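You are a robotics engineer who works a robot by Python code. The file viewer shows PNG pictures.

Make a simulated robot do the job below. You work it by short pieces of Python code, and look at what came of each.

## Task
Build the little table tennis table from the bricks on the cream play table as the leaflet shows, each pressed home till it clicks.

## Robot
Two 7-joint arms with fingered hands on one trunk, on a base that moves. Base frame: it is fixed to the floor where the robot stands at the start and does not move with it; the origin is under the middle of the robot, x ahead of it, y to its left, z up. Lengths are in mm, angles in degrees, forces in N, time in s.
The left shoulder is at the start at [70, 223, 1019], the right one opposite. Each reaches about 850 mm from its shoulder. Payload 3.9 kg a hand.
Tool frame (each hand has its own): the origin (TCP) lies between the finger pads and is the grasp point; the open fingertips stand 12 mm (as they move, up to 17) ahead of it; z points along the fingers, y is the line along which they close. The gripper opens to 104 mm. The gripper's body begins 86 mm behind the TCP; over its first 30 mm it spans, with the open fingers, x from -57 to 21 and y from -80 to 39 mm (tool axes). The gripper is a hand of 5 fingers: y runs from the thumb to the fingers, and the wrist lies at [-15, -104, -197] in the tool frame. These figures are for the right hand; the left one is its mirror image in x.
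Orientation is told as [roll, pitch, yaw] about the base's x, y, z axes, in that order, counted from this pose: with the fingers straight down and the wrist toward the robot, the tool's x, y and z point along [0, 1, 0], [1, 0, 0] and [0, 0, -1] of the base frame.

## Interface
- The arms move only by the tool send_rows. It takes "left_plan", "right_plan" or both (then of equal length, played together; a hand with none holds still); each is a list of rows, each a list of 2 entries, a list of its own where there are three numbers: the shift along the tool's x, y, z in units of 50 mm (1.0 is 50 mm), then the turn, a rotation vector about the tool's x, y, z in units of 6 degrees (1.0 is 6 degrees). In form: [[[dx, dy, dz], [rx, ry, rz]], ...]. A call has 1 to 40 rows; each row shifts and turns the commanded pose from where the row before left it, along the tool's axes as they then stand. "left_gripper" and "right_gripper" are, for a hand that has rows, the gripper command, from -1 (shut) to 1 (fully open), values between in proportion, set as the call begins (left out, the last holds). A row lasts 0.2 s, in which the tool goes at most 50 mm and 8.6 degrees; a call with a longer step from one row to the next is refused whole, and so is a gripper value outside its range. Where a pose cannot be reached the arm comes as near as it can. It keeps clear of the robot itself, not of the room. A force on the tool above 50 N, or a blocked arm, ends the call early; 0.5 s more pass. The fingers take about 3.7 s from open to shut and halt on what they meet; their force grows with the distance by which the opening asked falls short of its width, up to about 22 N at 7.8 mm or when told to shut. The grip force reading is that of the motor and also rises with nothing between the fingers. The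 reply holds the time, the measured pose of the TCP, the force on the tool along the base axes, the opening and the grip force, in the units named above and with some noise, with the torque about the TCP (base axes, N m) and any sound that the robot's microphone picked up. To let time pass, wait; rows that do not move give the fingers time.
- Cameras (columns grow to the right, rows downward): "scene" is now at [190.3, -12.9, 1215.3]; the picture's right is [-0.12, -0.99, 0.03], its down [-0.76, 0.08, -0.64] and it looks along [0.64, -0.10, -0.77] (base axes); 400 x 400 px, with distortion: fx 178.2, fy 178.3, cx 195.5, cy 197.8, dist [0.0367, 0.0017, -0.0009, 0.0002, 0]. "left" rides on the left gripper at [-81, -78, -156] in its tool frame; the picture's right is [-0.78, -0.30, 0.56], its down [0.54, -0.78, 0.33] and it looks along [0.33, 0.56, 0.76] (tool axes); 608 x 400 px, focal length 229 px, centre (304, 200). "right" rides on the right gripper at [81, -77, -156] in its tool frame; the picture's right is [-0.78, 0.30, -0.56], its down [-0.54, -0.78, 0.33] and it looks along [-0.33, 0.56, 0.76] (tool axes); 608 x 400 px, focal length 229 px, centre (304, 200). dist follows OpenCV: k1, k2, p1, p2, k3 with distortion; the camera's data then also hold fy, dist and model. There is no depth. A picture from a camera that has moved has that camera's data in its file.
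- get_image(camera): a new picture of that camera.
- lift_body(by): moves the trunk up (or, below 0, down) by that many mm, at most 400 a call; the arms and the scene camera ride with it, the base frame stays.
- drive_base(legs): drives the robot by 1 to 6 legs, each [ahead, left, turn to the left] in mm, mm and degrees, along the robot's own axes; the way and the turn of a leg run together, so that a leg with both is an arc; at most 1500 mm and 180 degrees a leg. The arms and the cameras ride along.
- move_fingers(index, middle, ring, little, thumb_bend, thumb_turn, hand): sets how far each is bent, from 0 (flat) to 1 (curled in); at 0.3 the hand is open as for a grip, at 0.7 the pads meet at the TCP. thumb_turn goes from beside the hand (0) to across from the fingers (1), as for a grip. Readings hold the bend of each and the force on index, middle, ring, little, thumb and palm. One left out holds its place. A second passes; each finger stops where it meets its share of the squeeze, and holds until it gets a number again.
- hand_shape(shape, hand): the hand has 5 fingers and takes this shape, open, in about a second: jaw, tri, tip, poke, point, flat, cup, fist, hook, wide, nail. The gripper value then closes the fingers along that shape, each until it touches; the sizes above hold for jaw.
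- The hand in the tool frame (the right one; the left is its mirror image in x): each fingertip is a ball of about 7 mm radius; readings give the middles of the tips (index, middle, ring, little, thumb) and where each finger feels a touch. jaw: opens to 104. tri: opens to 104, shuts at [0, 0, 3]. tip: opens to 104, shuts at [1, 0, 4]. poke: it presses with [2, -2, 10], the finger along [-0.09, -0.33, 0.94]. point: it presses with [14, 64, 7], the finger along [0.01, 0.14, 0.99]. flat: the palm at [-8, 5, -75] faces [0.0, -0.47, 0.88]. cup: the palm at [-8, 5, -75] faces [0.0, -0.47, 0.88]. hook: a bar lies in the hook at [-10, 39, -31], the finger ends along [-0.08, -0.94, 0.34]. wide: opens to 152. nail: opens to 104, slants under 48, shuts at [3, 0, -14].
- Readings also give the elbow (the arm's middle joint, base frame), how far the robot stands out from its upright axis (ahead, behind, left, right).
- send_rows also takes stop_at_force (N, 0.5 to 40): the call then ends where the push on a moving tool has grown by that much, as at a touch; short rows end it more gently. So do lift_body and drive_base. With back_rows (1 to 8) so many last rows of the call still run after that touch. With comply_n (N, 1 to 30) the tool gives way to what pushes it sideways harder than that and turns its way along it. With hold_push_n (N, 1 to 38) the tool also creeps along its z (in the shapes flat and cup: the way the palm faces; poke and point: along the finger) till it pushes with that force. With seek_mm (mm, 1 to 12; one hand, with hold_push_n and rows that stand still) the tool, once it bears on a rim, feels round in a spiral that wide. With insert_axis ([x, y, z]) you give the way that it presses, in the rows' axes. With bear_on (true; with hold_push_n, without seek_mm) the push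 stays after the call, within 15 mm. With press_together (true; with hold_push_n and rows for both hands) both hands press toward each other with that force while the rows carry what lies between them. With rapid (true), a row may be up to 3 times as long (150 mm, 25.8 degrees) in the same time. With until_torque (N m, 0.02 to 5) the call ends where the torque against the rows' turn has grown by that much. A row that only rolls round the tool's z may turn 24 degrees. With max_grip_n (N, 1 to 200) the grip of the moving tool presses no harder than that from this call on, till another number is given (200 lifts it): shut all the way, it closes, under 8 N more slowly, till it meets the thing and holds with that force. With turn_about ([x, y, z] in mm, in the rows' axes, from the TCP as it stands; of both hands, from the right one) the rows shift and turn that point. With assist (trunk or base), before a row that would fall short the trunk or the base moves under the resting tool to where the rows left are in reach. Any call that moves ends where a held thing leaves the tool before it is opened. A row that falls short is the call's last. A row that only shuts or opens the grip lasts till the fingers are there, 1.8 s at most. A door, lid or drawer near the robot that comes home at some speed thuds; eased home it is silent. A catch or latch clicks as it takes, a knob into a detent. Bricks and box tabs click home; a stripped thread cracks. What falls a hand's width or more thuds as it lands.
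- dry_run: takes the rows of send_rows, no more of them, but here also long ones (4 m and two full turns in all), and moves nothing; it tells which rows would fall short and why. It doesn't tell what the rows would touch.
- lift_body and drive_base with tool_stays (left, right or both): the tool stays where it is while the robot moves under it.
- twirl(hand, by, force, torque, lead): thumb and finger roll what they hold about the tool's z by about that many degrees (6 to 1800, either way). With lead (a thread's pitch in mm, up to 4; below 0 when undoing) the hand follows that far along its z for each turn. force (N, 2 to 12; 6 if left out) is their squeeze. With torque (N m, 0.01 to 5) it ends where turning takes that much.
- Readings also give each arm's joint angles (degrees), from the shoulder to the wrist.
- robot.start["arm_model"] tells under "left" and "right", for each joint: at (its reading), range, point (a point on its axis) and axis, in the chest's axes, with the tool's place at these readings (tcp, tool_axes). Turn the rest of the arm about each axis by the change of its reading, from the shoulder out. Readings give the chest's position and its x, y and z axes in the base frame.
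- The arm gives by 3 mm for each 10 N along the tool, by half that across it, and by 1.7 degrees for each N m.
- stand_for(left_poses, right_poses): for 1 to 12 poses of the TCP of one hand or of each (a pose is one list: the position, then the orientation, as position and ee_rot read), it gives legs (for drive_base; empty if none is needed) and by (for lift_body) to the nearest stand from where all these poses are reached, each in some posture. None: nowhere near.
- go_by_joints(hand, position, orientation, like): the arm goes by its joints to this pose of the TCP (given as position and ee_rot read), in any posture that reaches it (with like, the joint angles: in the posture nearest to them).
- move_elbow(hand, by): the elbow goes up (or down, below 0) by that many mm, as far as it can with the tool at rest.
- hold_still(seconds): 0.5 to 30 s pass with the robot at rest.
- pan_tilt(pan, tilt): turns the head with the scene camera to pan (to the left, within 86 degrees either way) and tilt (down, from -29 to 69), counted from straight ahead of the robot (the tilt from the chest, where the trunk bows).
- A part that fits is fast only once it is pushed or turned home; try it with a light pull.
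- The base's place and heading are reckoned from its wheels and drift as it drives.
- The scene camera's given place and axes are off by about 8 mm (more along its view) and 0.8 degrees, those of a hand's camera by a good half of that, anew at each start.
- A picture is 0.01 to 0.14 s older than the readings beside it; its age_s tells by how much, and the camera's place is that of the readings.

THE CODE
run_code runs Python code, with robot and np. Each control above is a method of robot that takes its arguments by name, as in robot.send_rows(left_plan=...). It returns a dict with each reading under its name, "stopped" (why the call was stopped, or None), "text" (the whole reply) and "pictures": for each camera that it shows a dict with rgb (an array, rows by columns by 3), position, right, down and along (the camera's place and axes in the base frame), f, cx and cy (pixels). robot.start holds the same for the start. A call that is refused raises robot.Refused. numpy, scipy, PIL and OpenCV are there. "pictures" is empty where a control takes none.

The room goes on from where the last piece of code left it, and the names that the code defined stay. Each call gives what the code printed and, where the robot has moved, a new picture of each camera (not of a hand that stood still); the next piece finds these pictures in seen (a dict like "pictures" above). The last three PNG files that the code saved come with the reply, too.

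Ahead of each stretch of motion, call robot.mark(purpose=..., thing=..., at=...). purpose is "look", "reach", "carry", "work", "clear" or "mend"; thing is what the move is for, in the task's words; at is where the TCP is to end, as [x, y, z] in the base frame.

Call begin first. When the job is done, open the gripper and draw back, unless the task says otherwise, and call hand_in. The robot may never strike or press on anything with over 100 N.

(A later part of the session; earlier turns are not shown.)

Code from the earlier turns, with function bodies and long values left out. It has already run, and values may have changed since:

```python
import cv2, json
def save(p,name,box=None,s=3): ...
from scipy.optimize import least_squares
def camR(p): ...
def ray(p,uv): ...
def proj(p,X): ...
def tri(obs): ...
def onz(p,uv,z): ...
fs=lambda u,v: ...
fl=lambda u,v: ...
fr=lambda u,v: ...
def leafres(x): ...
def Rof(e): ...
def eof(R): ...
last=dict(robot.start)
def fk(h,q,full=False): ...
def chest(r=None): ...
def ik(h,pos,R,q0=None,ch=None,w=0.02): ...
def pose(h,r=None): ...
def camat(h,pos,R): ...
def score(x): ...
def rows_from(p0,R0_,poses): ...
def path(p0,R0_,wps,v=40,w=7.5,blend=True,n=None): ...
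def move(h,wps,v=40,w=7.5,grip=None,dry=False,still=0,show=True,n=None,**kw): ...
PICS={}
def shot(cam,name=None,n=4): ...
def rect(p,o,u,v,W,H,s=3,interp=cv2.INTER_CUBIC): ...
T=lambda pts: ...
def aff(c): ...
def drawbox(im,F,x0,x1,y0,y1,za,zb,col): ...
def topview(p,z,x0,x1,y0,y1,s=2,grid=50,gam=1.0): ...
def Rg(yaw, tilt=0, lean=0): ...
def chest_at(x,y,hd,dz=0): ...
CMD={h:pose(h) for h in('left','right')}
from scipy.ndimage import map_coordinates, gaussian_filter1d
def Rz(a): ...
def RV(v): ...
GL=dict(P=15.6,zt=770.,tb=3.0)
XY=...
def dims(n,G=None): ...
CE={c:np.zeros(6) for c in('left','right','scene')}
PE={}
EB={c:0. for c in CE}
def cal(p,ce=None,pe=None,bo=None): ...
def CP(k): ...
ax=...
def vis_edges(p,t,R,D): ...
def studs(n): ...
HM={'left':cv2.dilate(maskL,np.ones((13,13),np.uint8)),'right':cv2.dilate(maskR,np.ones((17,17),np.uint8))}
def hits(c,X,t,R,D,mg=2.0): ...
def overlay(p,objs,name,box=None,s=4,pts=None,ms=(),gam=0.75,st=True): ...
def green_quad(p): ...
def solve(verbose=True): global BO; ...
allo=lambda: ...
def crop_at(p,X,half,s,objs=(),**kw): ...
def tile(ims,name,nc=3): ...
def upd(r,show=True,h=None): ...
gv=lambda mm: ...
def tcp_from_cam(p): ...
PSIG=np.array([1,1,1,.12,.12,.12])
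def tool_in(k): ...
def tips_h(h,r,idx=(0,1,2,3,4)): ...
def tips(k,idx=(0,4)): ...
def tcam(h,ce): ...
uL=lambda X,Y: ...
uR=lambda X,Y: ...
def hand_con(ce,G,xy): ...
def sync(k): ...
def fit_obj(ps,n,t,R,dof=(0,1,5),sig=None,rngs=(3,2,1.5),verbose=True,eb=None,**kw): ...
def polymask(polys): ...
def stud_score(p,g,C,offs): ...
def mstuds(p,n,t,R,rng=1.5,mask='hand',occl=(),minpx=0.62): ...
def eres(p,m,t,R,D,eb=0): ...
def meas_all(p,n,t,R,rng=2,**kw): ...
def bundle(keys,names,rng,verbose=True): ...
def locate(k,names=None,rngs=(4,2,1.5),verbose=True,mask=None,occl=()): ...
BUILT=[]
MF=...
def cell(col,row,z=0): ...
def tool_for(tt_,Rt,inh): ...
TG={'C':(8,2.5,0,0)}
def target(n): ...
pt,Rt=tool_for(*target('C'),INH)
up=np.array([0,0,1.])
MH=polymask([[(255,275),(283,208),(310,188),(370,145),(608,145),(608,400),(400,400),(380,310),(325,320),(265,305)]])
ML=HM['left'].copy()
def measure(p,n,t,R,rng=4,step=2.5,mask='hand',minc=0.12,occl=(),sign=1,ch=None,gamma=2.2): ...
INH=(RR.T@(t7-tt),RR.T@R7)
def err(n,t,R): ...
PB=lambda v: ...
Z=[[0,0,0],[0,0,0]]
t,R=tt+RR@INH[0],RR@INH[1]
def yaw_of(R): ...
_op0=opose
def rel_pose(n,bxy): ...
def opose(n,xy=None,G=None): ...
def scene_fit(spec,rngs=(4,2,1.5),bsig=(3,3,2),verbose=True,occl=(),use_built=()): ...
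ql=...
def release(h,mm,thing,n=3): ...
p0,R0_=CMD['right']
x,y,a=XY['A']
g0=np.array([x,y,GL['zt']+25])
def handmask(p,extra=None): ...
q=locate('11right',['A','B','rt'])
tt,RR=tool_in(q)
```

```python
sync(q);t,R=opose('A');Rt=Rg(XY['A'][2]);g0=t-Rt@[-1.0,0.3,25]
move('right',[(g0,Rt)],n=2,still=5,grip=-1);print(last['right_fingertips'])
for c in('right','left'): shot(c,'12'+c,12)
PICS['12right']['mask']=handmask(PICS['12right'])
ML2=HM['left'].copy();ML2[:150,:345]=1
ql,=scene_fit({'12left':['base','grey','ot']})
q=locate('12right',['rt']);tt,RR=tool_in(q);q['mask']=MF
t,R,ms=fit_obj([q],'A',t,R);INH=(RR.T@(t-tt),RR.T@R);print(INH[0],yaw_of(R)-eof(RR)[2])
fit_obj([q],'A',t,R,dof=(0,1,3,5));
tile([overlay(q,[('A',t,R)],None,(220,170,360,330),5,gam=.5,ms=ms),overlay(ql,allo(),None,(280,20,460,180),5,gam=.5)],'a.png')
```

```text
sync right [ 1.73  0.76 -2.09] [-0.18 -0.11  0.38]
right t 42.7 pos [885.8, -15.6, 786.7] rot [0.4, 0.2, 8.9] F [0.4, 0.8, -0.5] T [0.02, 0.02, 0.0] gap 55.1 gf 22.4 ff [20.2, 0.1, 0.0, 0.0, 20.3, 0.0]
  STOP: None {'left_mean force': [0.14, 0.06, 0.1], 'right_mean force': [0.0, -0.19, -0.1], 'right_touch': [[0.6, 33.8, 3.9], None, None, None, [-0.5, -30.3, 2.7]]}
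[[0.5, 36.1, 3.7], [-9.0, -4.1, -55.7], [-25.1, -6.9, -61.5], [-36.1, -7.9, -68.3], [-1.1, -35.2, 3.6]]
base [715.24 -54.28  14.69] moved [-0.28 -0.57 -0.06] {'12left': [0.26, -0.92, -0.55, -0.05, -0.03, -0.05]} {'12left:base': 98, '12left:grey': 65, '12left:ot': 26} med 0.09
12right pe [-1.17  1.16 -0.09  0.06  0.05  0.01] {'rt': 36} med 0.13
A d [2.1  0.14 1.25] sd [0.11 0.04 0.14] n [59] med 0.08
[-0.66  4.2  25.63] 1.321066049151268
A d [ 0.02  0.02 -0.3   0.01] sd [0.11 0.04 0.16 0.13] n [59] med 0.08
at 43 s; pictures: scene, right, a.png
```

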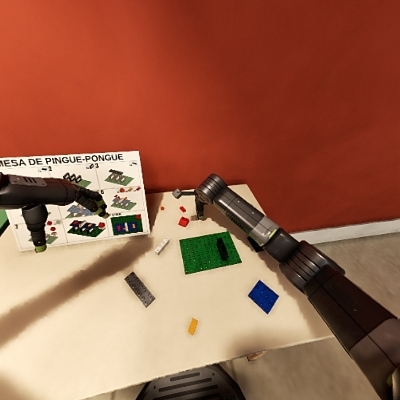

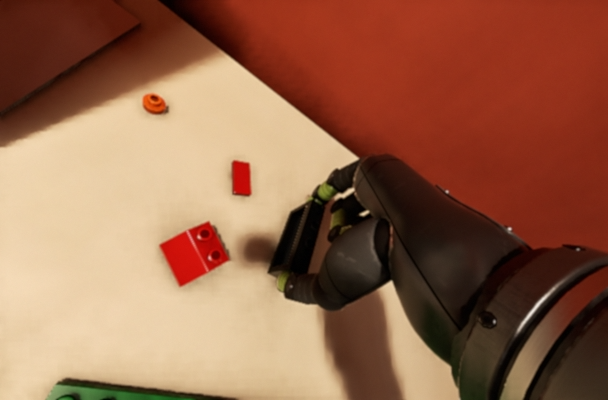

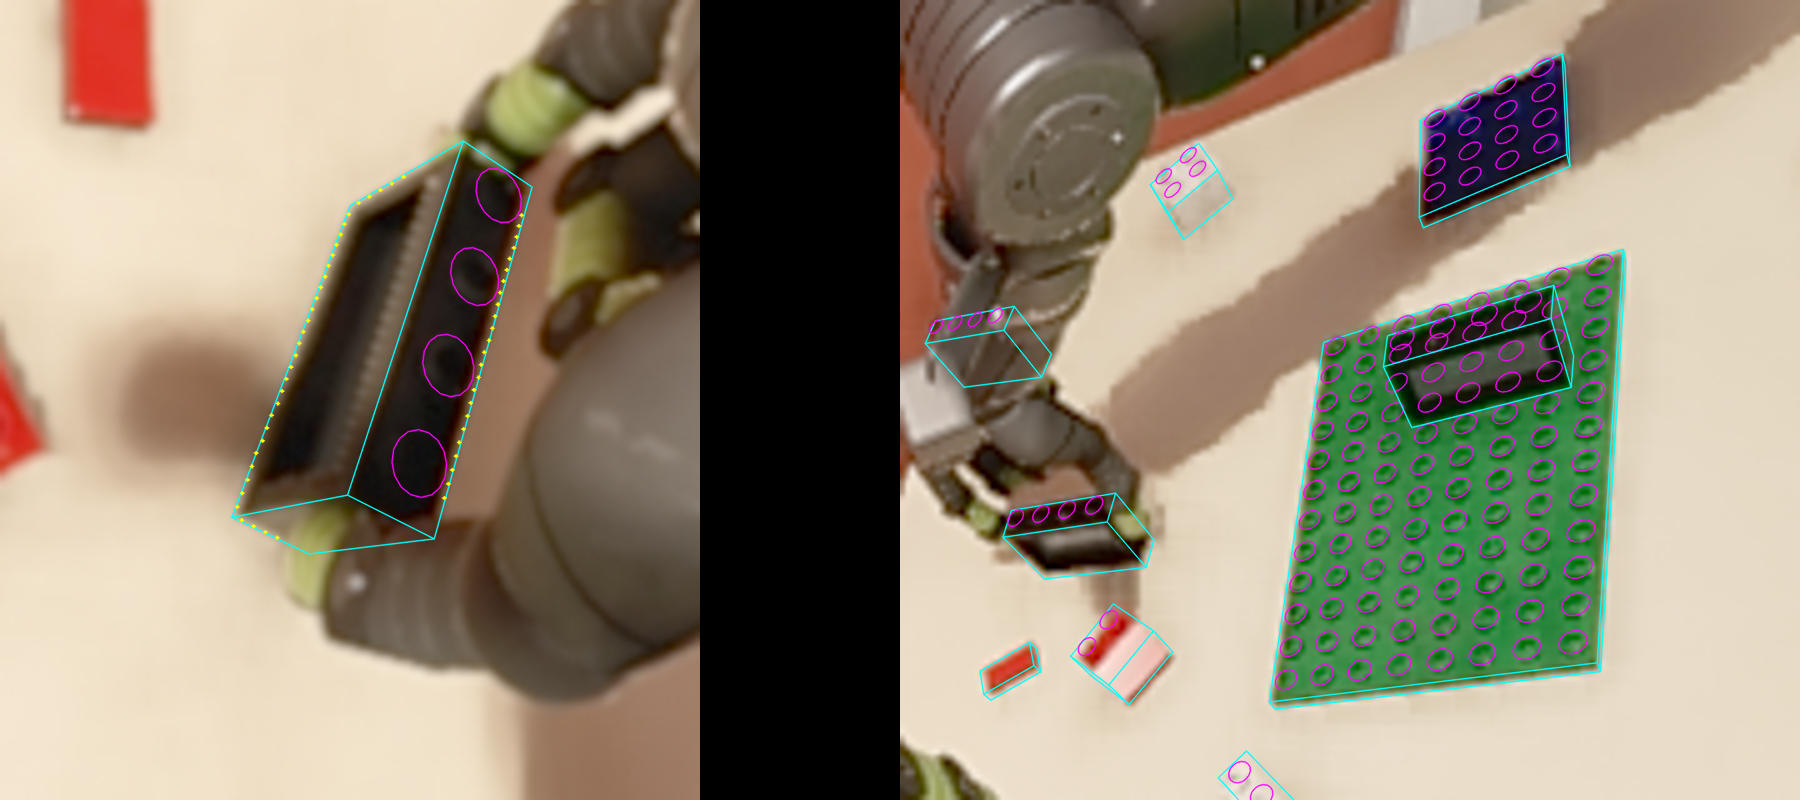

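```python
sync(q);p0,R0_=CMD['right'];pt,Rt=tool_for(*target('A'),INH)
robot.mark(purpose='carry',thing='black window frame',at=pt.tolist())
move('right',[(p0+40*up,R0_),(pt+40*up,Rt),(pt+12*up,Rt)],v=28)
def look_frame(n,k,loose):
    for c in('right','left'): shot(c,k+c,20)
    PICS[k+'right']['mask']=handmask(PICS[k+'right'],[(n,*INH)])
    ql=cal(PICS[k+'left'],pe=PE['12left']);u=proj(ql,target(n)[0])[0];M=HM['left'].copy();M[:int(u[1])+6,:]=1;PICS[k+'left']['mask']=M
    q,ql=scene_fit({k+'right':['base']+loose,k+'left':['base','grey','ot','rt']},rngs=(6,3,2,1.5))
    tt,RR=tool_in(q);t,R=tt+RR@INH[0],RR@INH[1];err(n,t,R)
    q['mask']=MF;ql['mask']=HM['left']*0
    t2,R2,ms=fit_obj([q],n,t,R,dof=(0,1,5),sig=[1.5,1.5,.5,3,1,1],rngs=(2,1.5,1.5));err(n,t2,R2)
    tile([overlay(q,[(n,t,R)],None,(220,170,360,330),5,gam=.4,ms=ms[:1]),crop_at(ql,t+[0,0,20],40,10,objs=[(n,t,R)],gam=.45)],'a.png')
    return q,(t,R),(t2,R2)
q,e1,e2=look_frame('A','13',['B','rt'])
```

```text
sync right [-1.48 -0.94  0.66] [ 0.27  0.49 -0.08]
right t 45.4 pos [695.5, -53.6, 806.7] rot [-0.1, -0.1, 13.2] F [0.6, -0.5, -0.4] T [0.0, 0.01, 0.0] gap 55.1 gf 21.9 ff [20.7, 0.1, 0.0, 0.0, 20.7, 0.1]
  STOP: None {'right_touch': [[1.0, 34.2, 4.5], None, None, None, [-0.1, -29.6, 3.3]]}
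base [715.7  -53.82  14.86] moved [0.46 0.46 0.16] {'13right': [-1.34, -1.18, -0.53, 0.03, -0.01, 0.0], '13left': [0.33, -0.89, -0.25, -0.05, 0.01, 0.04]} {'13right:base': 176, '13right:B': 16, '13right:rt': 18, '13left:base': 50, '13left:grey': 69, '13left:ot': 26, '13left:rt': 8} med 0.08
A off (plate axes) [-1.33 -0.82 12.99] rot [-0.33 -0.55 -0.24]
A d [-0.78  0.66 -0.66] sd [0.37 0.09 0.26] n [29] med 0.26
A off (plate axes) [-1.91  0.02 12.99] rot [-0.34 -0.54 -0.9 ]
at 45 s; pictures: scene, right, a.png
```

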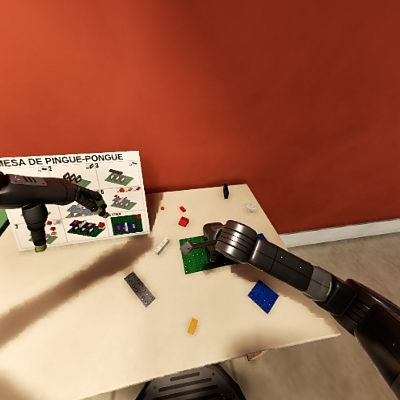

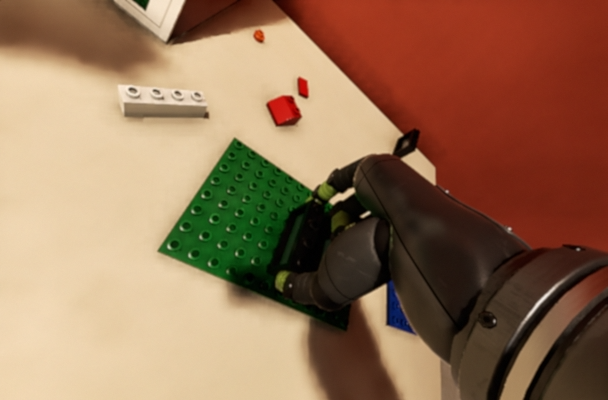

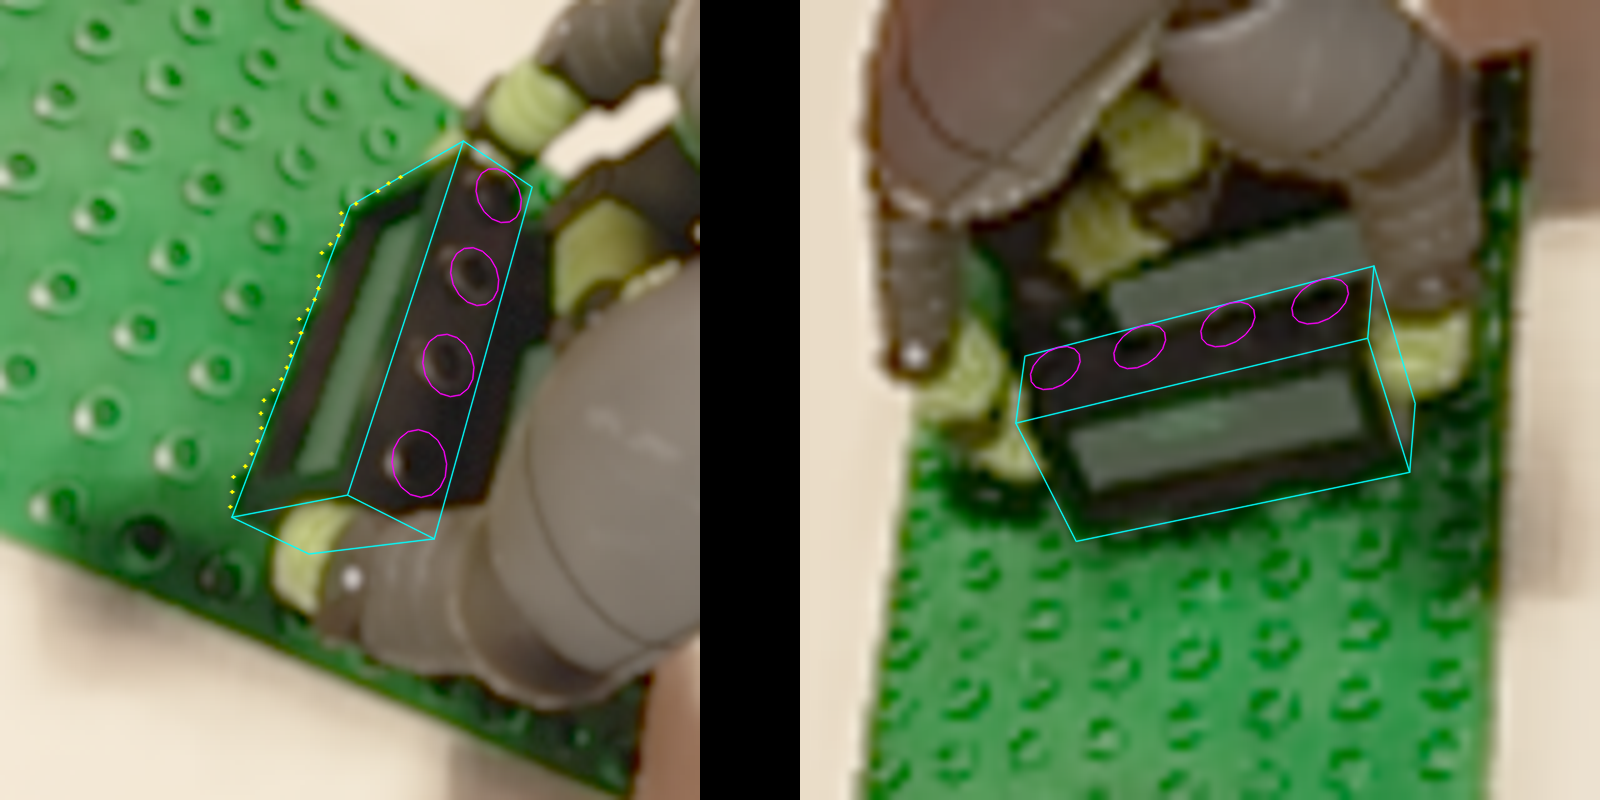

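```python
sync(q);pt,Rt=tool_for(*target('A'),INH)
move('right',[(pt+8*up,Rt),(pt+4.3*up,Rt)],v=4,stop_at_force=3)
q,e1,e2=look_frame('A','14',['B','rt'])
```

```text
sync right [-0.89 -0.63  0.95] [-0.18 -0.61 -0.07]
right t 46.5 pos [696.2, -51.5, 798.4] rot [0.6, 0.4, 13.7] F [1.5, 0.4, 2.2] T [0.01, 0.03, -0.01] gap 55.1 gf 22.6 ff [21.2, 0.0, 0.0, 0.0, 20.4, 0.1]
  STOP: None {'right_touch': [[1.1, 33.6, 3.9], None, None, None, [1.2, -30.6, 3.1]]}
base [715.56 -53.85  14.85] moved [-0.14 -0.03 -0.  ] {'14right': [0.22, -0.71, -0.59, 0.03, -0.03, 0.06], '14left': [0.46, -0.97, -0.39, -0.04, 0.02, 0.03]} {'14right:base': 162, '14right:B': 19, '14right:rt': 20, '14left:base': 50, '14left:grey': 68, '14left:ot': 26, '14left:rt': 8} med 0.1
A off (plate axes) [0.6  1.02 4.02] rot [ 0.23 -0.04  0.26]
A d [ 0.13  0.84 -1.01] sd [0.32 0.09 0.22] n [27] med 0.11
A off (plate axes) [0.94 1.8  4.02] rot [ 0.23 -0.04 -0.75]
at 47 s; pictures: scene, right, a.png
```

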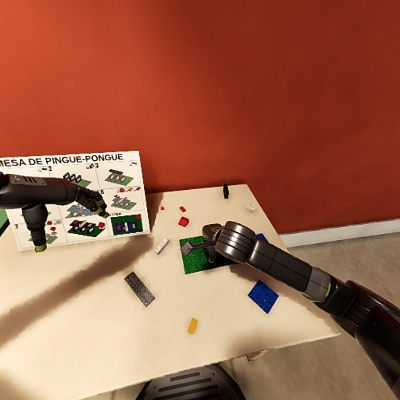

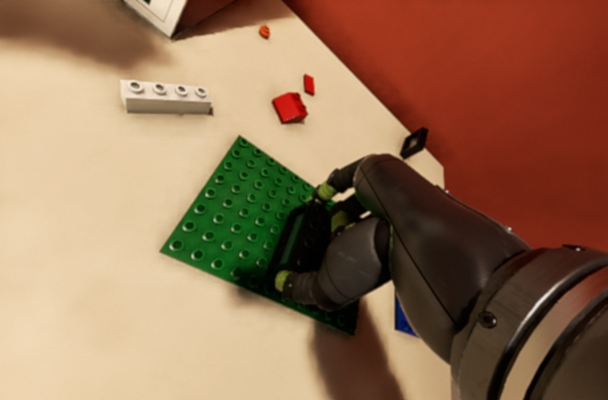

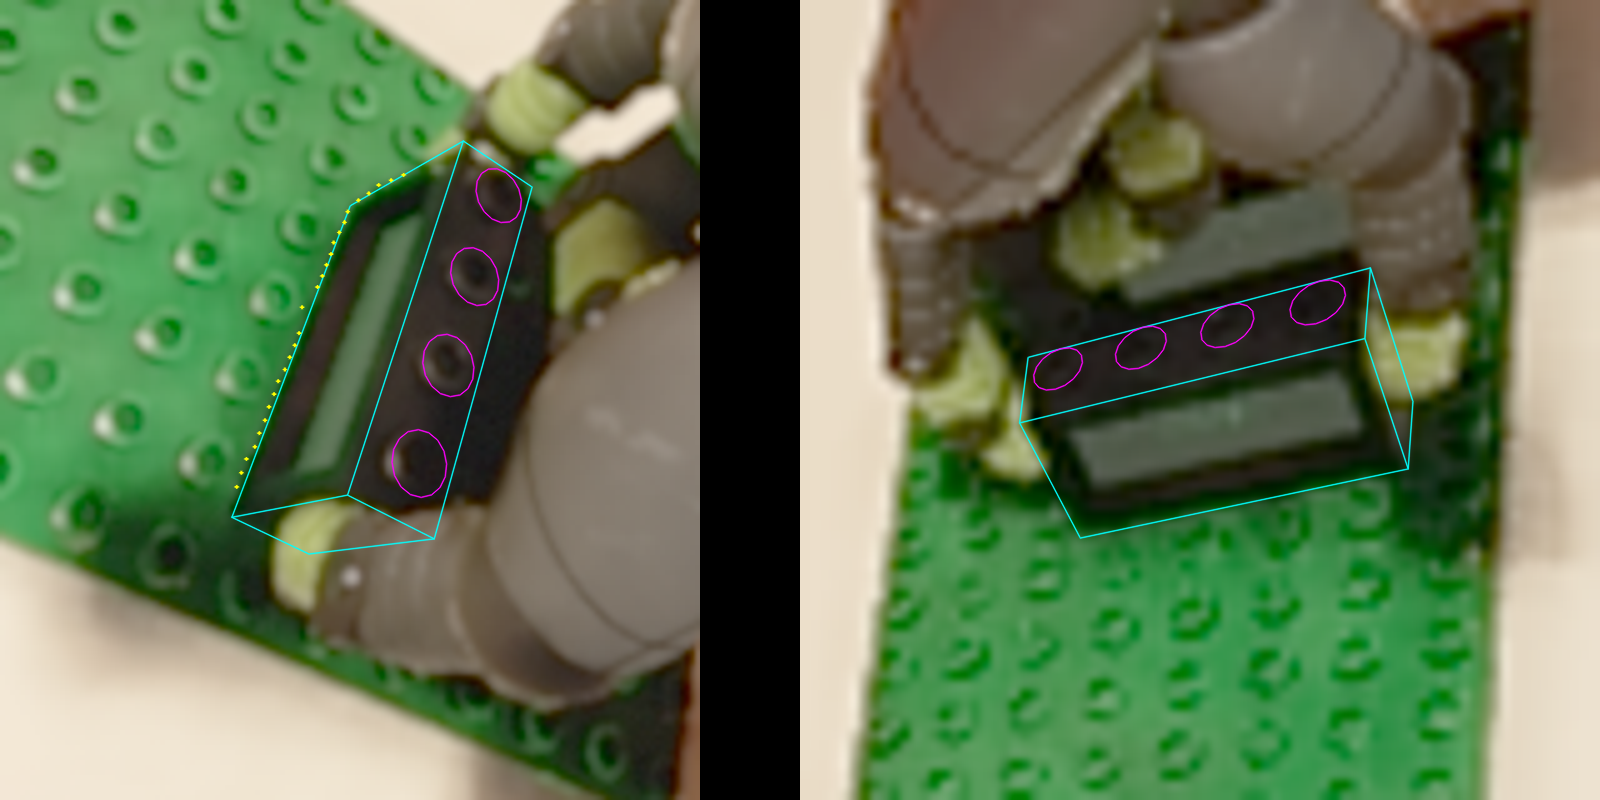

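```python
sync(q);pt,Rt=tool_for(*target('A'),INH);p0,R0_=CMD['right']
robot.mark(purpose='work',thing='black window frame',at=pt.tolist())
d=(pt-p0)*[.8,.8,0]
r=move('right',[(p0+d,R0_)],n=1,still=7,hold_push_n=16)
q,e1,e2=look_frame('A','15',['B','rt'])
```

```text
sync right [ 0.19  0.99 -0.28] [0.24 0.02 0.26]
right t 48.3 pos [696.4, -50.8, 795.7] rot [0.8, 0.2, 13.7] F [-0.6, 0.2, 15.5] T [-0.04, 0.17, 0.02] gap 55.2 gf 22.6 ff [21.5, 0.0, 0.0, 0.0, 21.6, 0.0]
  STOP: None {'left_mean force': [-0.01, -0.06, -0.1], 'right_mean force': [-0.47, 0.41, 14.67], 'right_touch': [[0.4, 34.0, 4.3], None, None, None, [1.0, -29.6, 3.0]]}
base [715.59 -53.87  14.87] moved [ 0.03 -0.02  0.01] {'15right': [-0.74, -0.28, -0.13, 0.06, -0.04, 0.04], '15left': [0.11, -0.77, -1.48, 0.03, 0.06, -0.0]} {'15right:base': 163, '15right:B': 19, '15right:rt': 20, '15left:base': 49, '15left:grey': 65, '15left:ot': 25, '15left:rt': 8} med 0.11
A off (plate axes) [0.75 1.77 2.69] rot [ 0.46 -0.42  0.31]
A d [ 1.29  0.04 -0.93] sd [0.35 0.11 0.26] n [26] med 0.17
A off (plate axes) [2.01 1.48 2.69] rot [ 0.45 -0.42 -0.62]
at 48 s; pictures: scene, a.png
```

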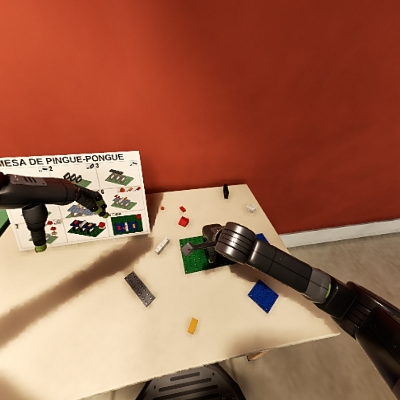

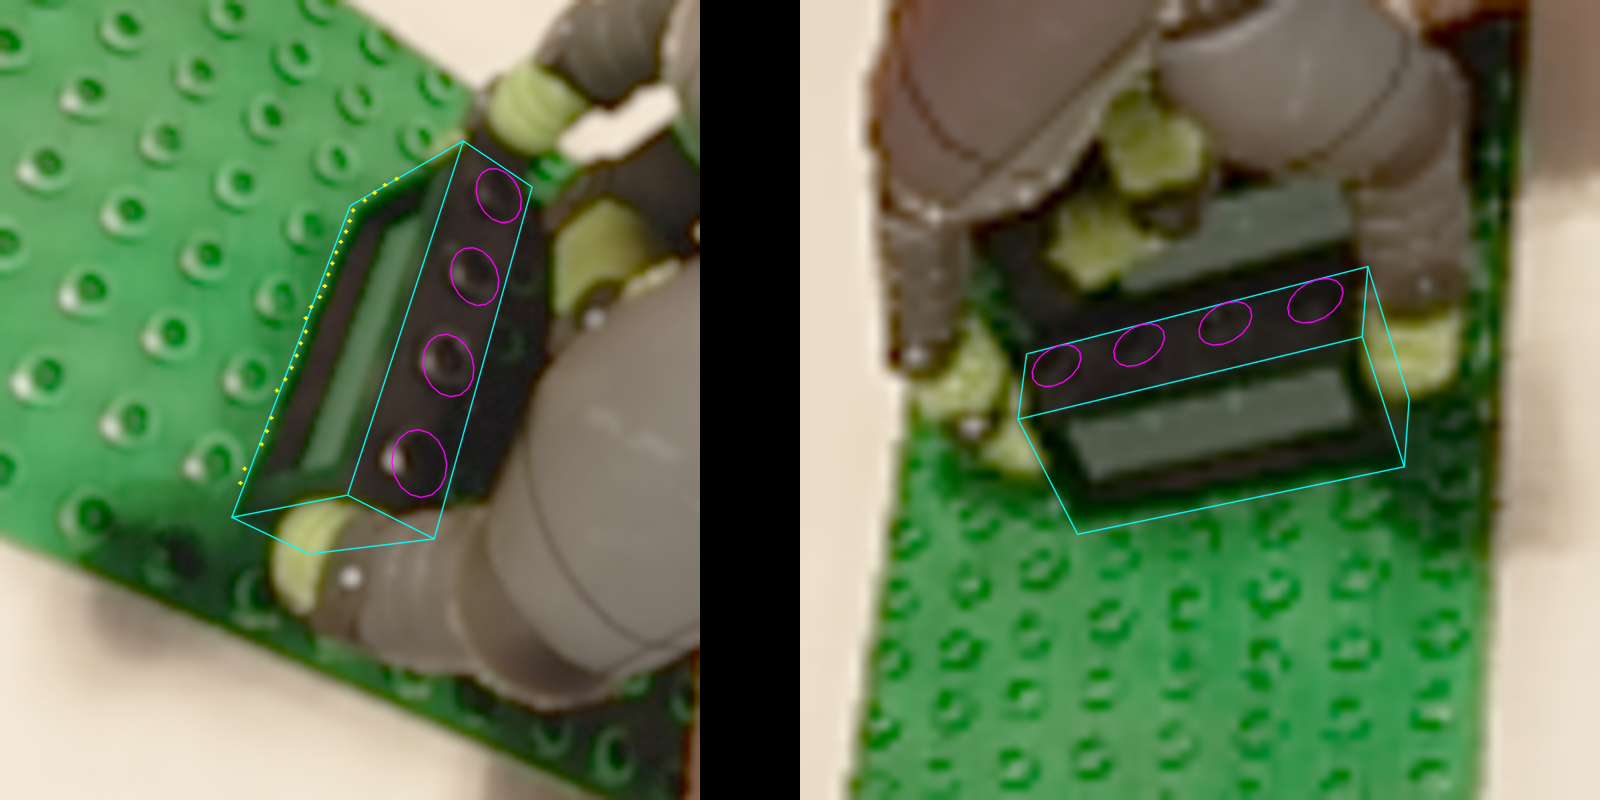

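```python
def slide(h,d,push=2,pre=2,n=3,post=2):
    R=CMD[h][1];v=R.T@PB([d[0],d[1],0])/50/n
    r=upd(robot.send_rows(**{h+'_plan':[Z]*pre+[[v.tolist(),[0,0,0]]]*n+[Z]*post},hold_push_n=push),h=h);CMD[h]=pose(h);return r
slide('right',(-1.1,-1.8),pre=3)
q,e1,e2=look_frame('A','16',['B','rt'])
```

```text
right t 50.1 pos [694.2, -55.0, 797.2] rot [0.6, 0.4, 13.7] F [0.1, 0.3, 1.7] T [0.01, 0.03, 0.0] gap 55.2 gf 21.7 ff [21.1, 0.1, 0.0, 0.0, 20.7, 0.1]
  STOP: None {'left_mean force': [-0.14, 0.22, -0.18], 'right_mean force': [0.32, 0.05, 2.06], 'right_touch': [[0.8, 33.9, 3.9], None, None, None, [1.0, -31.0, 3.4]]}
base [715.58 -53.93  14.87] moved [-0.   -0.05  0.  ] {'16right': [-0.73, 0.01, -0.1, 0.1, -0.03, 0.04], '16left': [0.52, -0.98, -1.49, 0.02, 0.01, -0.0]} {'16right:base': 179, '16right:B': 21, '16right:rt': 20, '16left:base': 49, '16left:grey': 67, '16left:ot': 26, '16left:rt': 8} med 0.1
A off (plate axes) [-1.73 -1.31  3.49] rot [ 0.3  -0.09  0.25]
A d [ 0.17  1.11 -1.29] sd [0.38 0.1  0.21] n [27] med 0.08
A off (plate axes) [-1.28 -0.27  3.49] rot [ 0.3  -0.1  -1.04]
at 50 s; pictures: scene, right, a.png
```

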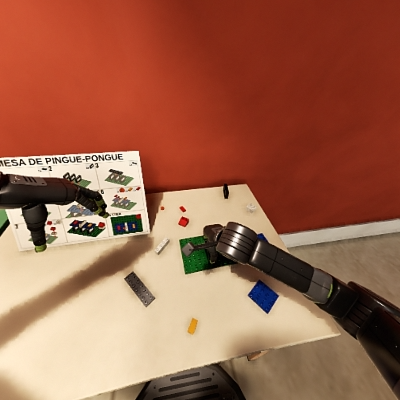

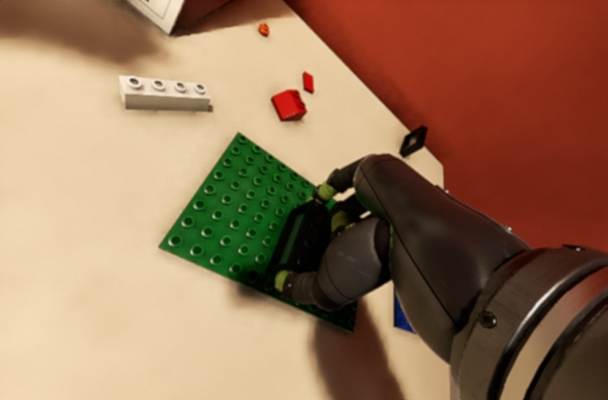

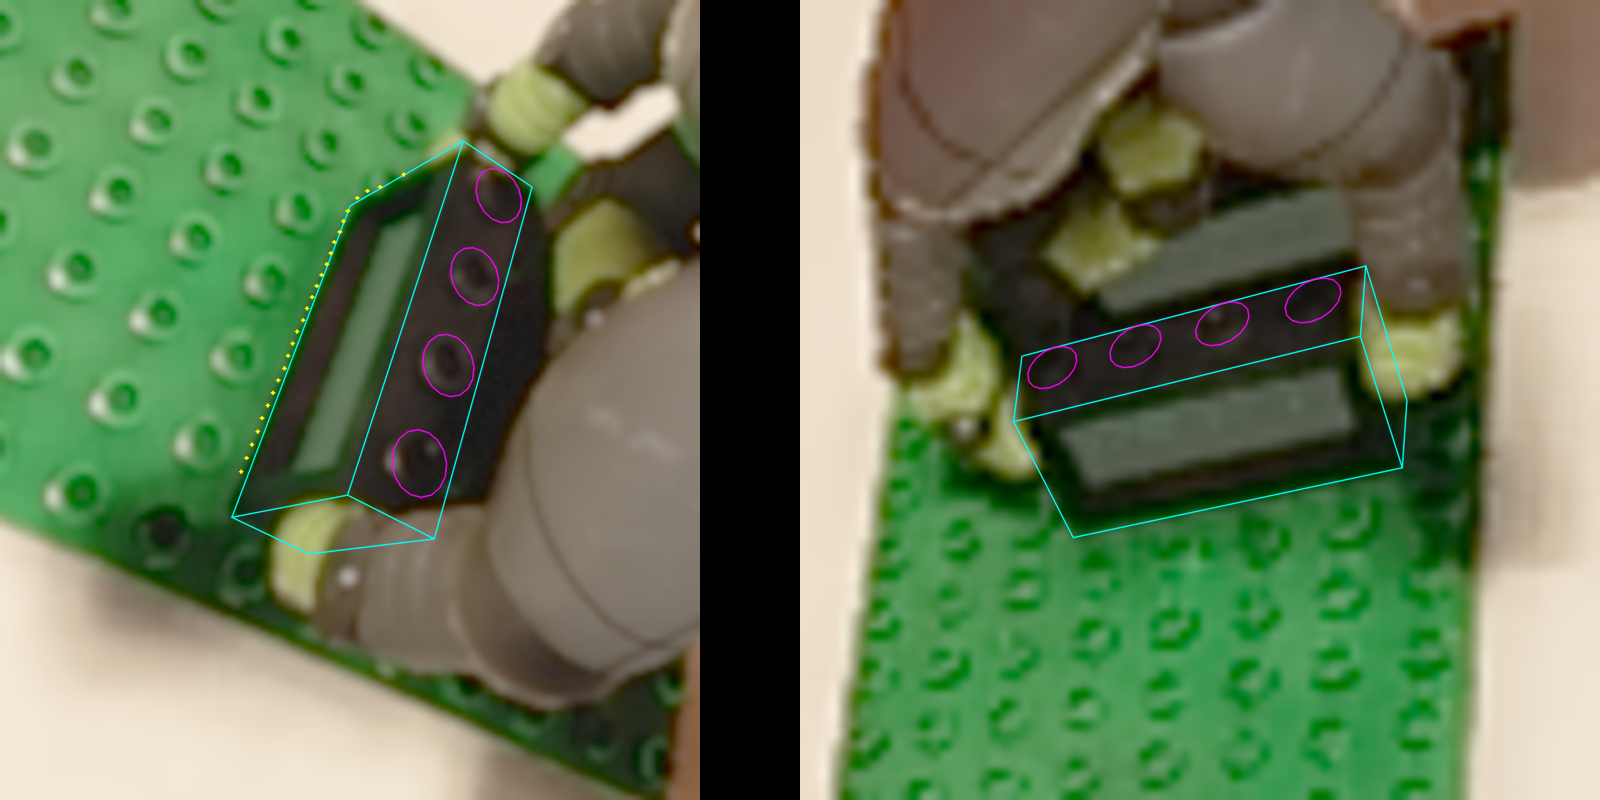

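```python
import matplotlib;matplotlib.use('Agg');import matplotlib.pyplot as plt
def face_view(q,t,R,s=8):
    return rect(q,t+R@[42,7.9,46],-R[:,0],-R[:,2],84,58,s)
B10=np.array([715.52,-53.71,14.75])
vs={'10':face_view(CP('10right'),*rel_pose('C',B10))}
for k in('14','15','16'):vs[k]=face_view(CP(k+'right'),target('A')[0]+[0,0,{'14':4,'15':3.3,'16':3.4}[k]],target('A')[1])
vl={'10':face_view(CP('12left'),*rel_pose('C',[715.24,-54.28,14.69]))}
for k in('14','15','16'):vl[k]=face_view(CP(k+'left'),target('A')[0]+[0,0,{'14':4,'15':3.3,'16':3.4}[k]],target('A')[1])
def deco(v):
    v=(255*(v/255)**.4).astype(np.uint8).copy();cv2.rectangle(v,(81,61),(591,368),(0,255,255),1);return v
tile([deco(x) for k in vs for x in(vs[k],vl[k])],'a.png',2)
fig,ax=plt.subplots(2,1,figsize=(12,8))
for k,v in vs.items():
    ax[0].plot(46-np.arange(v.shape[0])/8,v[:,200:500,1].mean(1),label=k);ax[1].plot(42-np.arange(v.shape[1])/8,v[150:190,:,1].mean(0),label=k)
ax[0].legend();ax[0].grid();ax[1].grid();plt.savefig('b.png');plt.close()
```

```text
Traceback (most recent call last):
  File "code37", line 2, in <module>
    import matplotlib;matplotlib.use('Agg');import matplotlib.pyplot as plt
    ^^^^^^^^^^^^^^^^^
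ModuleNotFoundError: No module named 'matplotlib'
at 50 s; pictures: none, as the robot has not moved
```

```python
def face_view(q,t,R,s=8):
    return rect(q,t+R@[42,7.9,46],-R[:,0],-R[:,2],84,58,s)
B10=np.array([715.52,-53.71,14.75])
vs={'10':face_view(CP('10right'),*rel_pose('C',B10))}
for k in('14','15','16'):vs[k]=face_view(CP(k+'right'),target('A')[0]+[0,0,{'14':4,'15':3.3,'16':3.4}[k]],target('A')[1])
vl={'10':face_view(CP('12left'),*rel_pose('C',[715.24,-54.28,14.69]))}
for k in('14','15','16'):vl[k]=face_view(CP(k+'left'),target('A')[0]+[0,0,{'14':4,'15':3.3,'16':3.4}[k]],target('A')[1])
def deco(v):
    v=(255*(v/255)**.4).astype(np.uint8).copy();cv2.rectangle(v,(81,61),(591,368),(0,255,255),1);return v
tile([deco(x) for k in vs for x in(vs[k],vl[k])],'a.png',2)
from scipy.signal import find_peaks
for k,v in vs.items():
    for nm,pr,c0 in(('z',v[:,200:500,1].mean(1),46),('x',v[150:190,:,1].mean(0),42)):
        g_=gaussian_filter1d(pr,3,order=1);i,_=find_peaks(np.abs(g_),height=.35);print(k,nm,[(round(c0-j/8,1),round(float(g_[j]),1)) for j in i])
```

```text
10 z [(np.float64(33.2), 0.9), (np.float64(20.8), -0.8), (np.float64(1.6), 1.0)]
10 x [(np.float64(39.9), 1.1), (np.float64(37.4), -0.7), (np.float64(35.0), 0.9), (np.float64(31.4), -2.3), (np.float64(18.9), 1.2), (np.float64(-27.6), -1.6), (np.float64(-35.2), 1.3), (np.float64(-40.8), -1.1)]
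14 z [(np.float64(29.5), 0.9), (np.float64(17.2), -0.8), (np.float64(-3.2), 0.7)]
14 x [(np.float64(38.1), 0.9), (np.float64(34.6), -3.0), (np.float64(21.0), 1.2), (np.float64(-25.0), -1.6), (np.float64(-31.1), 3.9), (np.float64(-39.2), -1.5)]
15 z [(np.float64(33.4), 0.4), (np.float64(27.9), 0.8), (np.float64(17.1), -0.8), (np.float64(-2.9), 0.8)]
15 x [(np.float64(35.2), -2.6), (np.float64(21.2), 1.2), (np.float64(-24.5), -1.4), (np.float64(-30.6), 4.8), (np.float64(-35.1), 0.4), (np.float64(-38.9), -1.4), (np.float64(-41.4), -0.7)]
16 z [(np.float64(35.1), 0.8), (np.float64(22.5), -0.8), (np.float64(2.4), 0.8)]
16 x [(np.float64(40.0), -1.1), (np.float64(35.2), -0.5), (np.float64(32.9), 0.8), (np.float64(27.5), -1.9), (np.float64(16.0), 1.0), (np.float64(-29.0), -1.4), (np.float64(-36.5), 1.9), (np.float64(-41.2), -1.4)]
at 50 s; pictures: a.png
```

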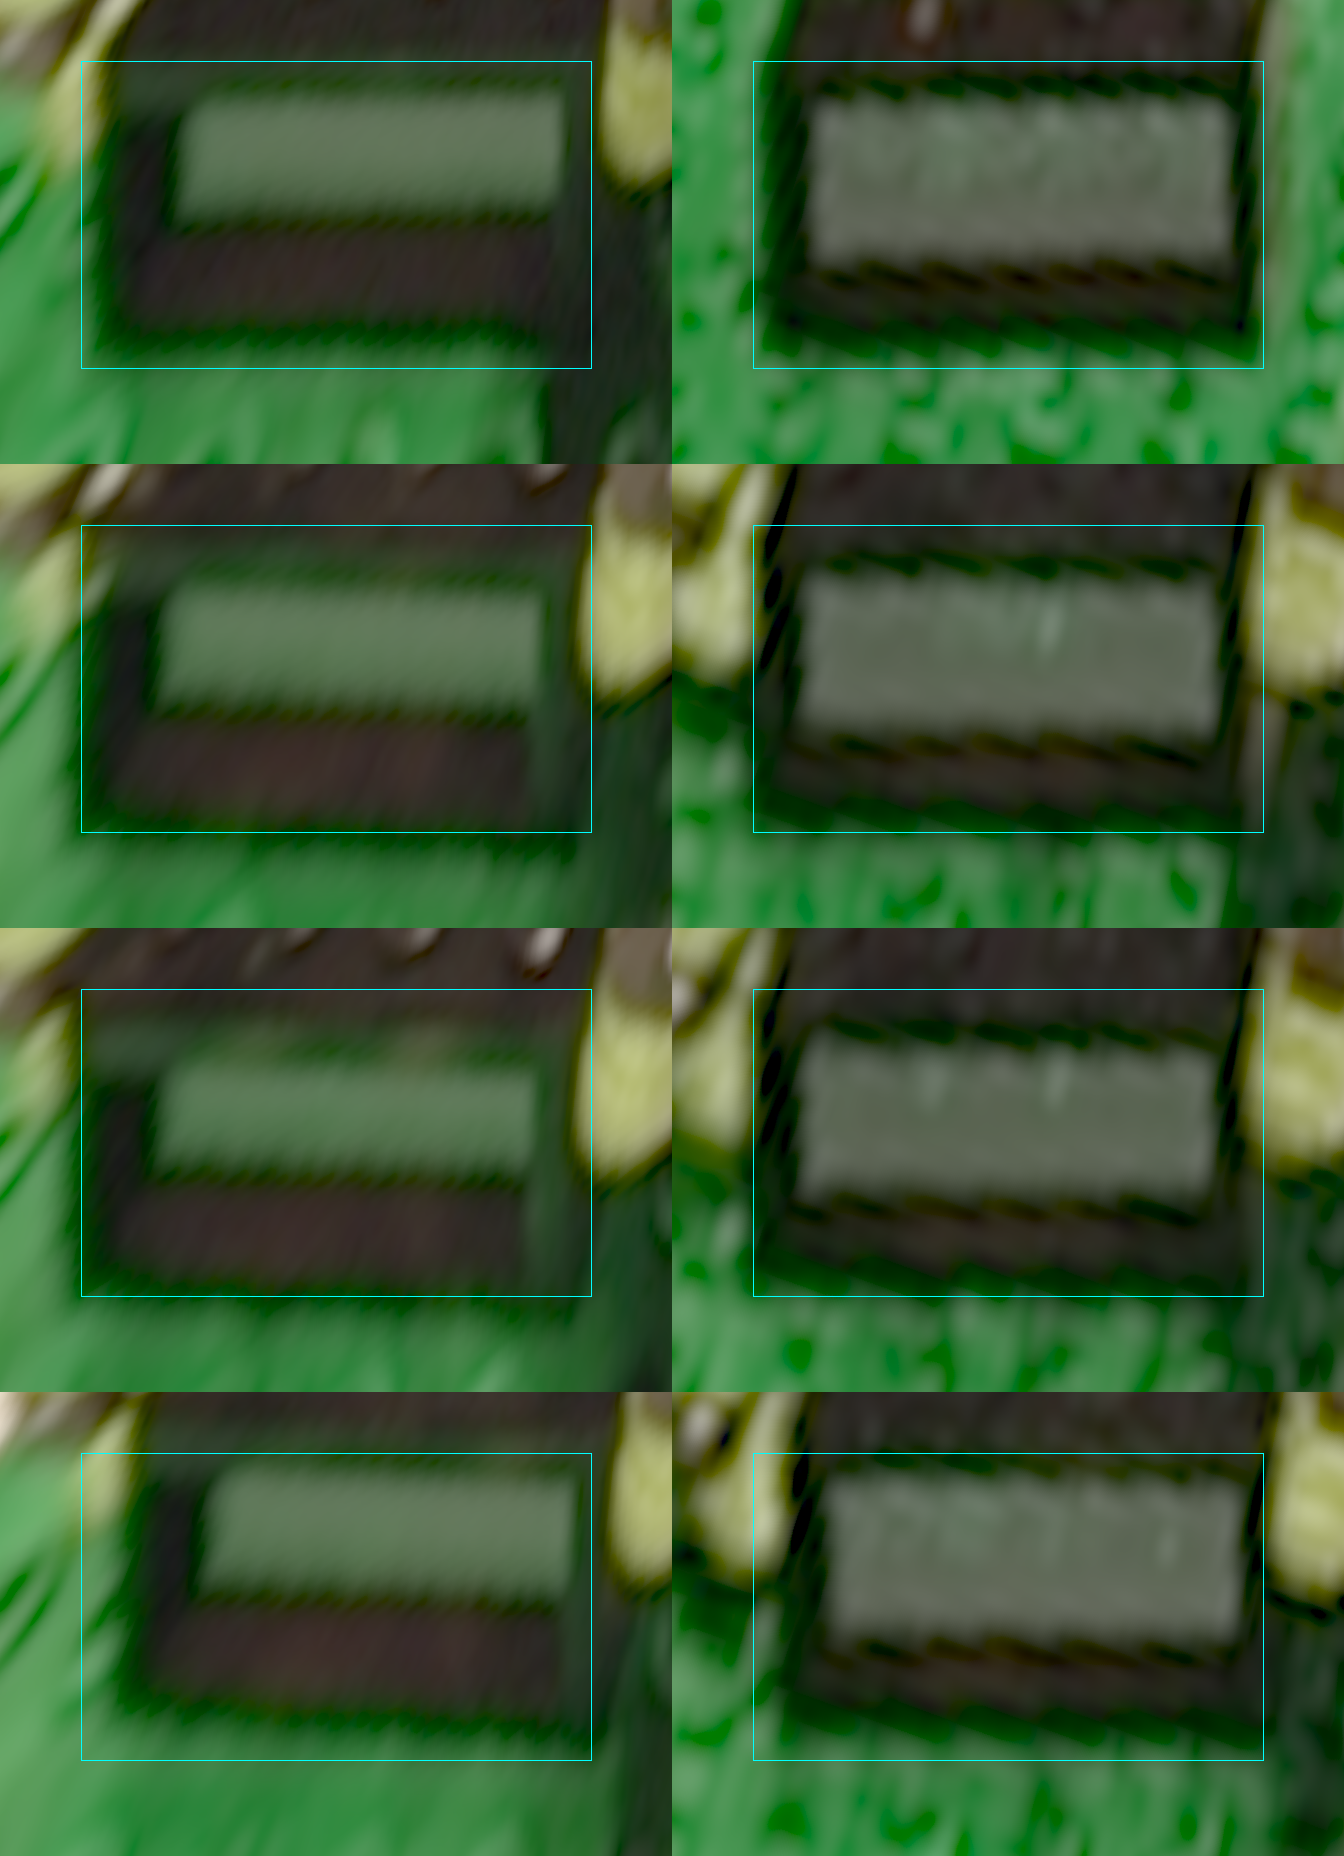

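```python
def slide(h,d,push=2,pre=0,n=2,post=2,yaw=0):
    R=CMD[h][1];v=R.T@PB([d[0],d[1],0])/50/n;w=R.T@np.array([0,0,yaw])/6/n
    r=upd(robot.send_rows(**{h+'_plan':[Z]*pre+[[v.tolist(),w.tolist()]]*n+[Z]*post},hold_push_n=push),h=h);CMD[h]=pose(h);return r
slide('right',(1.4,0.7),yaw=0.8,push=3)
q,e1,e2=look_frame('A','17',['B','rt'])
def pane(q,n,dz):
    v=face_view(q,target(n)[0]+[0,0,dz],target(n)[1])
    def pk(pr,c0,lo,hi,sg):
        g_=gaussian_filter1d(pr,3,order=1)*sg;c=c0-np.arange(len(pr))/8;g_[(c<lo)|(c>hi)]=0;w=np.clip(g_-.5*g_.max(),0,None);return (w*c).sum()/w.sum()
    zb=[pk(v[:,a:b,1].mean(1),46,12,28,-1) for a,b in((220,340),(380,500))];z=np.mean(zb);r0=int((46-z-7)*8)
    xa,xb=pk(v[r0-15:r0+15,:,1].mean(0),42,12,26,1),pk(v[r0-15:r0+15,:,1].mean(0),42,-33,-20,-1)
    return np.array([z,(xa+xb)/2,(zb[0]-zb[1])/20])
XB=XY['base'];XY['base']=B10;PREF=pane(CP('10right'),'C',0);XY['base']=XB;print(PREF)
def pane_err(q,n,dz):
    d=pane(q,n,dz)-PREF;o=np.array([d[1]+.45*d[0],-.44*d[0],-np.degrees(.44*d[2])]);print('pane says',o);return o
pane_err(q,'A',e1[0][2]-target('A')[0][2])
```

```text
right t 51.2 pos [696.7, -54.8, 796.9] rot [0.5, 0.4, 14.3] F [-0.1, 0.6, 2.1] T [0.0, -0.03, 0.03] gap 54.9 gf 21.7 ff [20.9, 0.0, 0.1, 0.0, 20.6, 0.0]
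  STOP: None {'left_mean force': [-0.1, -0.03, -0.07], 'right_mean force': [-0.52, -0.5, 1.26], 'right_touch': [[-0.3, 33.7, 4.0], None, None, None, [1.4, -29.8, 3.3]]}
base [715.44 -53.76  14.64] moved [-0.14  0.16 -0.23] {'17right': [-1.14, -0.2, -0.13, 0.09, -0.03, 0.06], '17left': [0.39, -0.96, -1.43, 0.02, 0.01, 0.02]} {'17right:base': 173, '17right:B': 19, '17right:rt': 20, '17left:base': 49, '17left:grey': 69, '17left:ot': 26, '17left:rt': 8} med 0.1
A off (plate axes) [-0.2  -0.98  3.17] rot [0.2  0.08 1.01]
A d [ 0.38  0.86 -1.2 ] sd [0.36 0.1  0.19] n [30] med 0.07
A off (plate axes) [ 0.38 -0.24  3.17] rot [ 0.2   0.08 -0.18]
[20.99 -4.64 -0.01]
pane says [ 0.04 -0.52 -0.35]
at 51 s; pictures: scene, a.png
```

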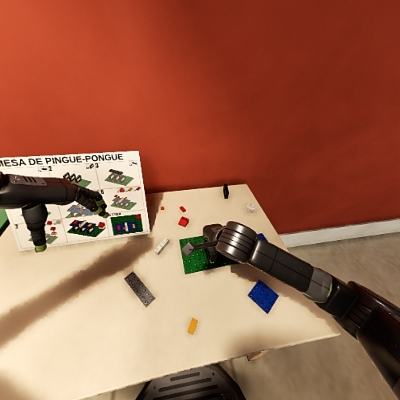

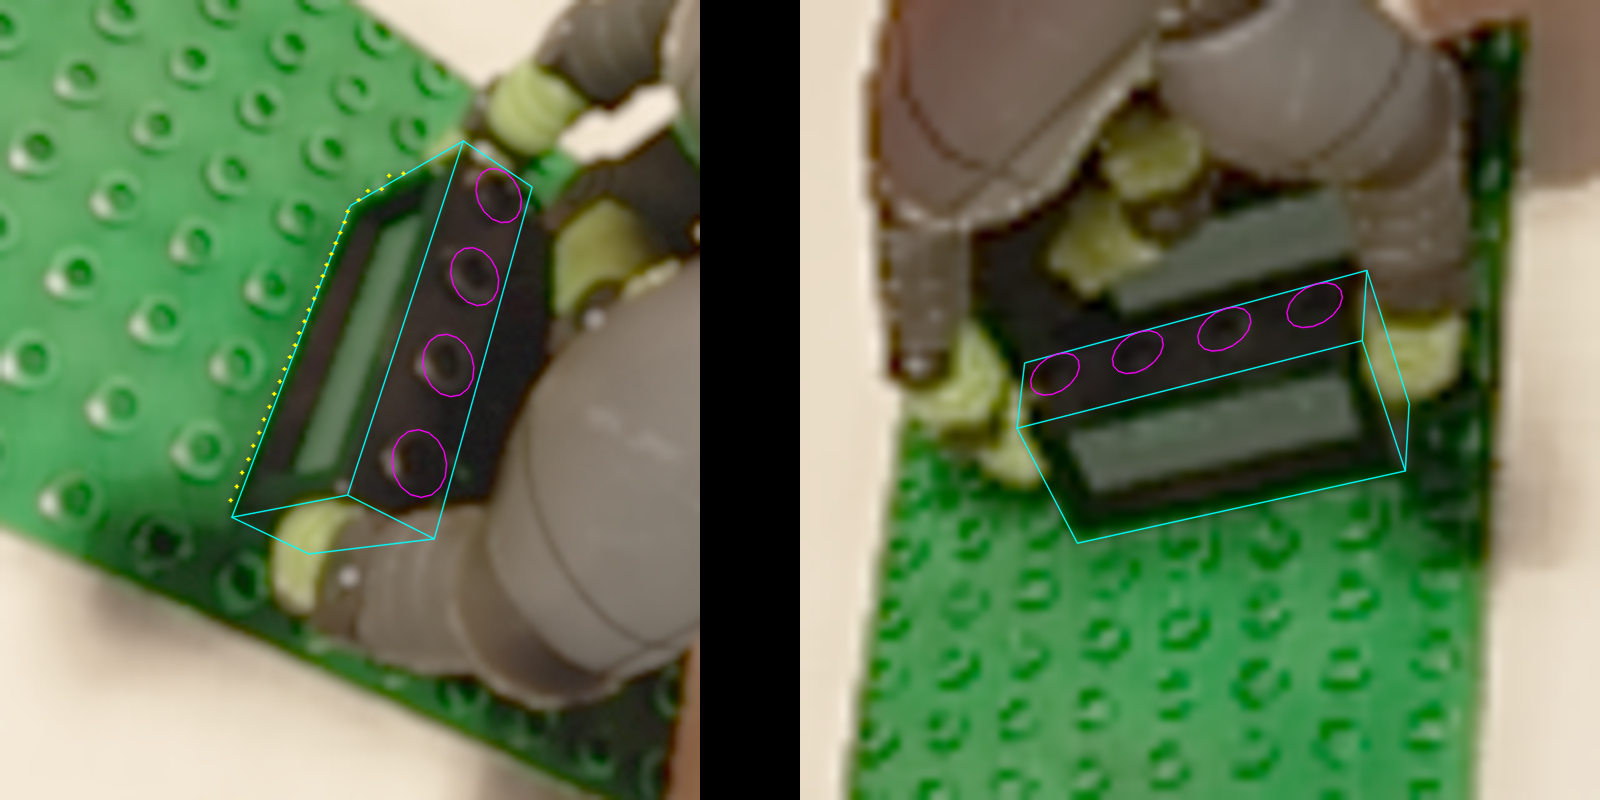

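```python
def press(h,F=18,n=6,**kw):
    r=upd(robot.send_rows(**{h+'_plan':[Z]*n},hold_push_n=F,**kw),h=h);CMD[h]=pose(h);return r
r=press('right',18,7)
q,e1,e2=look_frame('A','18',['B','rt']);pane_err(q,'A',max(0,e1[0][2]-target('A')[0][2]))
```

```text
right t 53.0 pos [696.4, -52.8, 791.9] rot [0.8, 0.1, 14.2] F [-1.6, -2.5, 18.4] T [0.0, 0.14, 0.05] gap 54.5 gf 22.1 ff [21.1, 0.0, 0.0, 0.1, 23.3, 0.1]
  STOP: None {'left_mean force': [0.22, 0.17, -0.15], 'right_mean force': [-1.03, -0.94, 13.28], 'right_touch': [[-0.6, 33.6, 3.9], None, None, None, [-0.9, -29.9, 3.5]], 'heard': 'click'}
base [715.36 -53.77  14.62] moved [-0.08 -0.01 -0.02] {'18right': [-0.73, -0.78, -0.95, 0.02, -0.08, 0.02], '18left': [0.05, -0.41, -0.97, 0.03, 0.01, 0.09]} {'18right:base': 164, '18right:B': 20, '18right:rt': 20, '18left:base': 49, '18left:grey': 63, '18left:ot': 25, '18left:rt': 8} med 0.11
A off (plate axes) [ 0.12 -0.47 -1.58] rot [ 0.33 -0.32  0.99]
A d [ 0.65 -0.   -0.85] sd [0.35 0.1  0.25] n [24] med 0.12
A off (plate axes) [ 0.75 -0.64 -1.58] rot [ 0.32 -0.32  0.14]
pane says [-0.14 -0.33 -0.21]
at 53 s; pictures: scene, right, a.png
```

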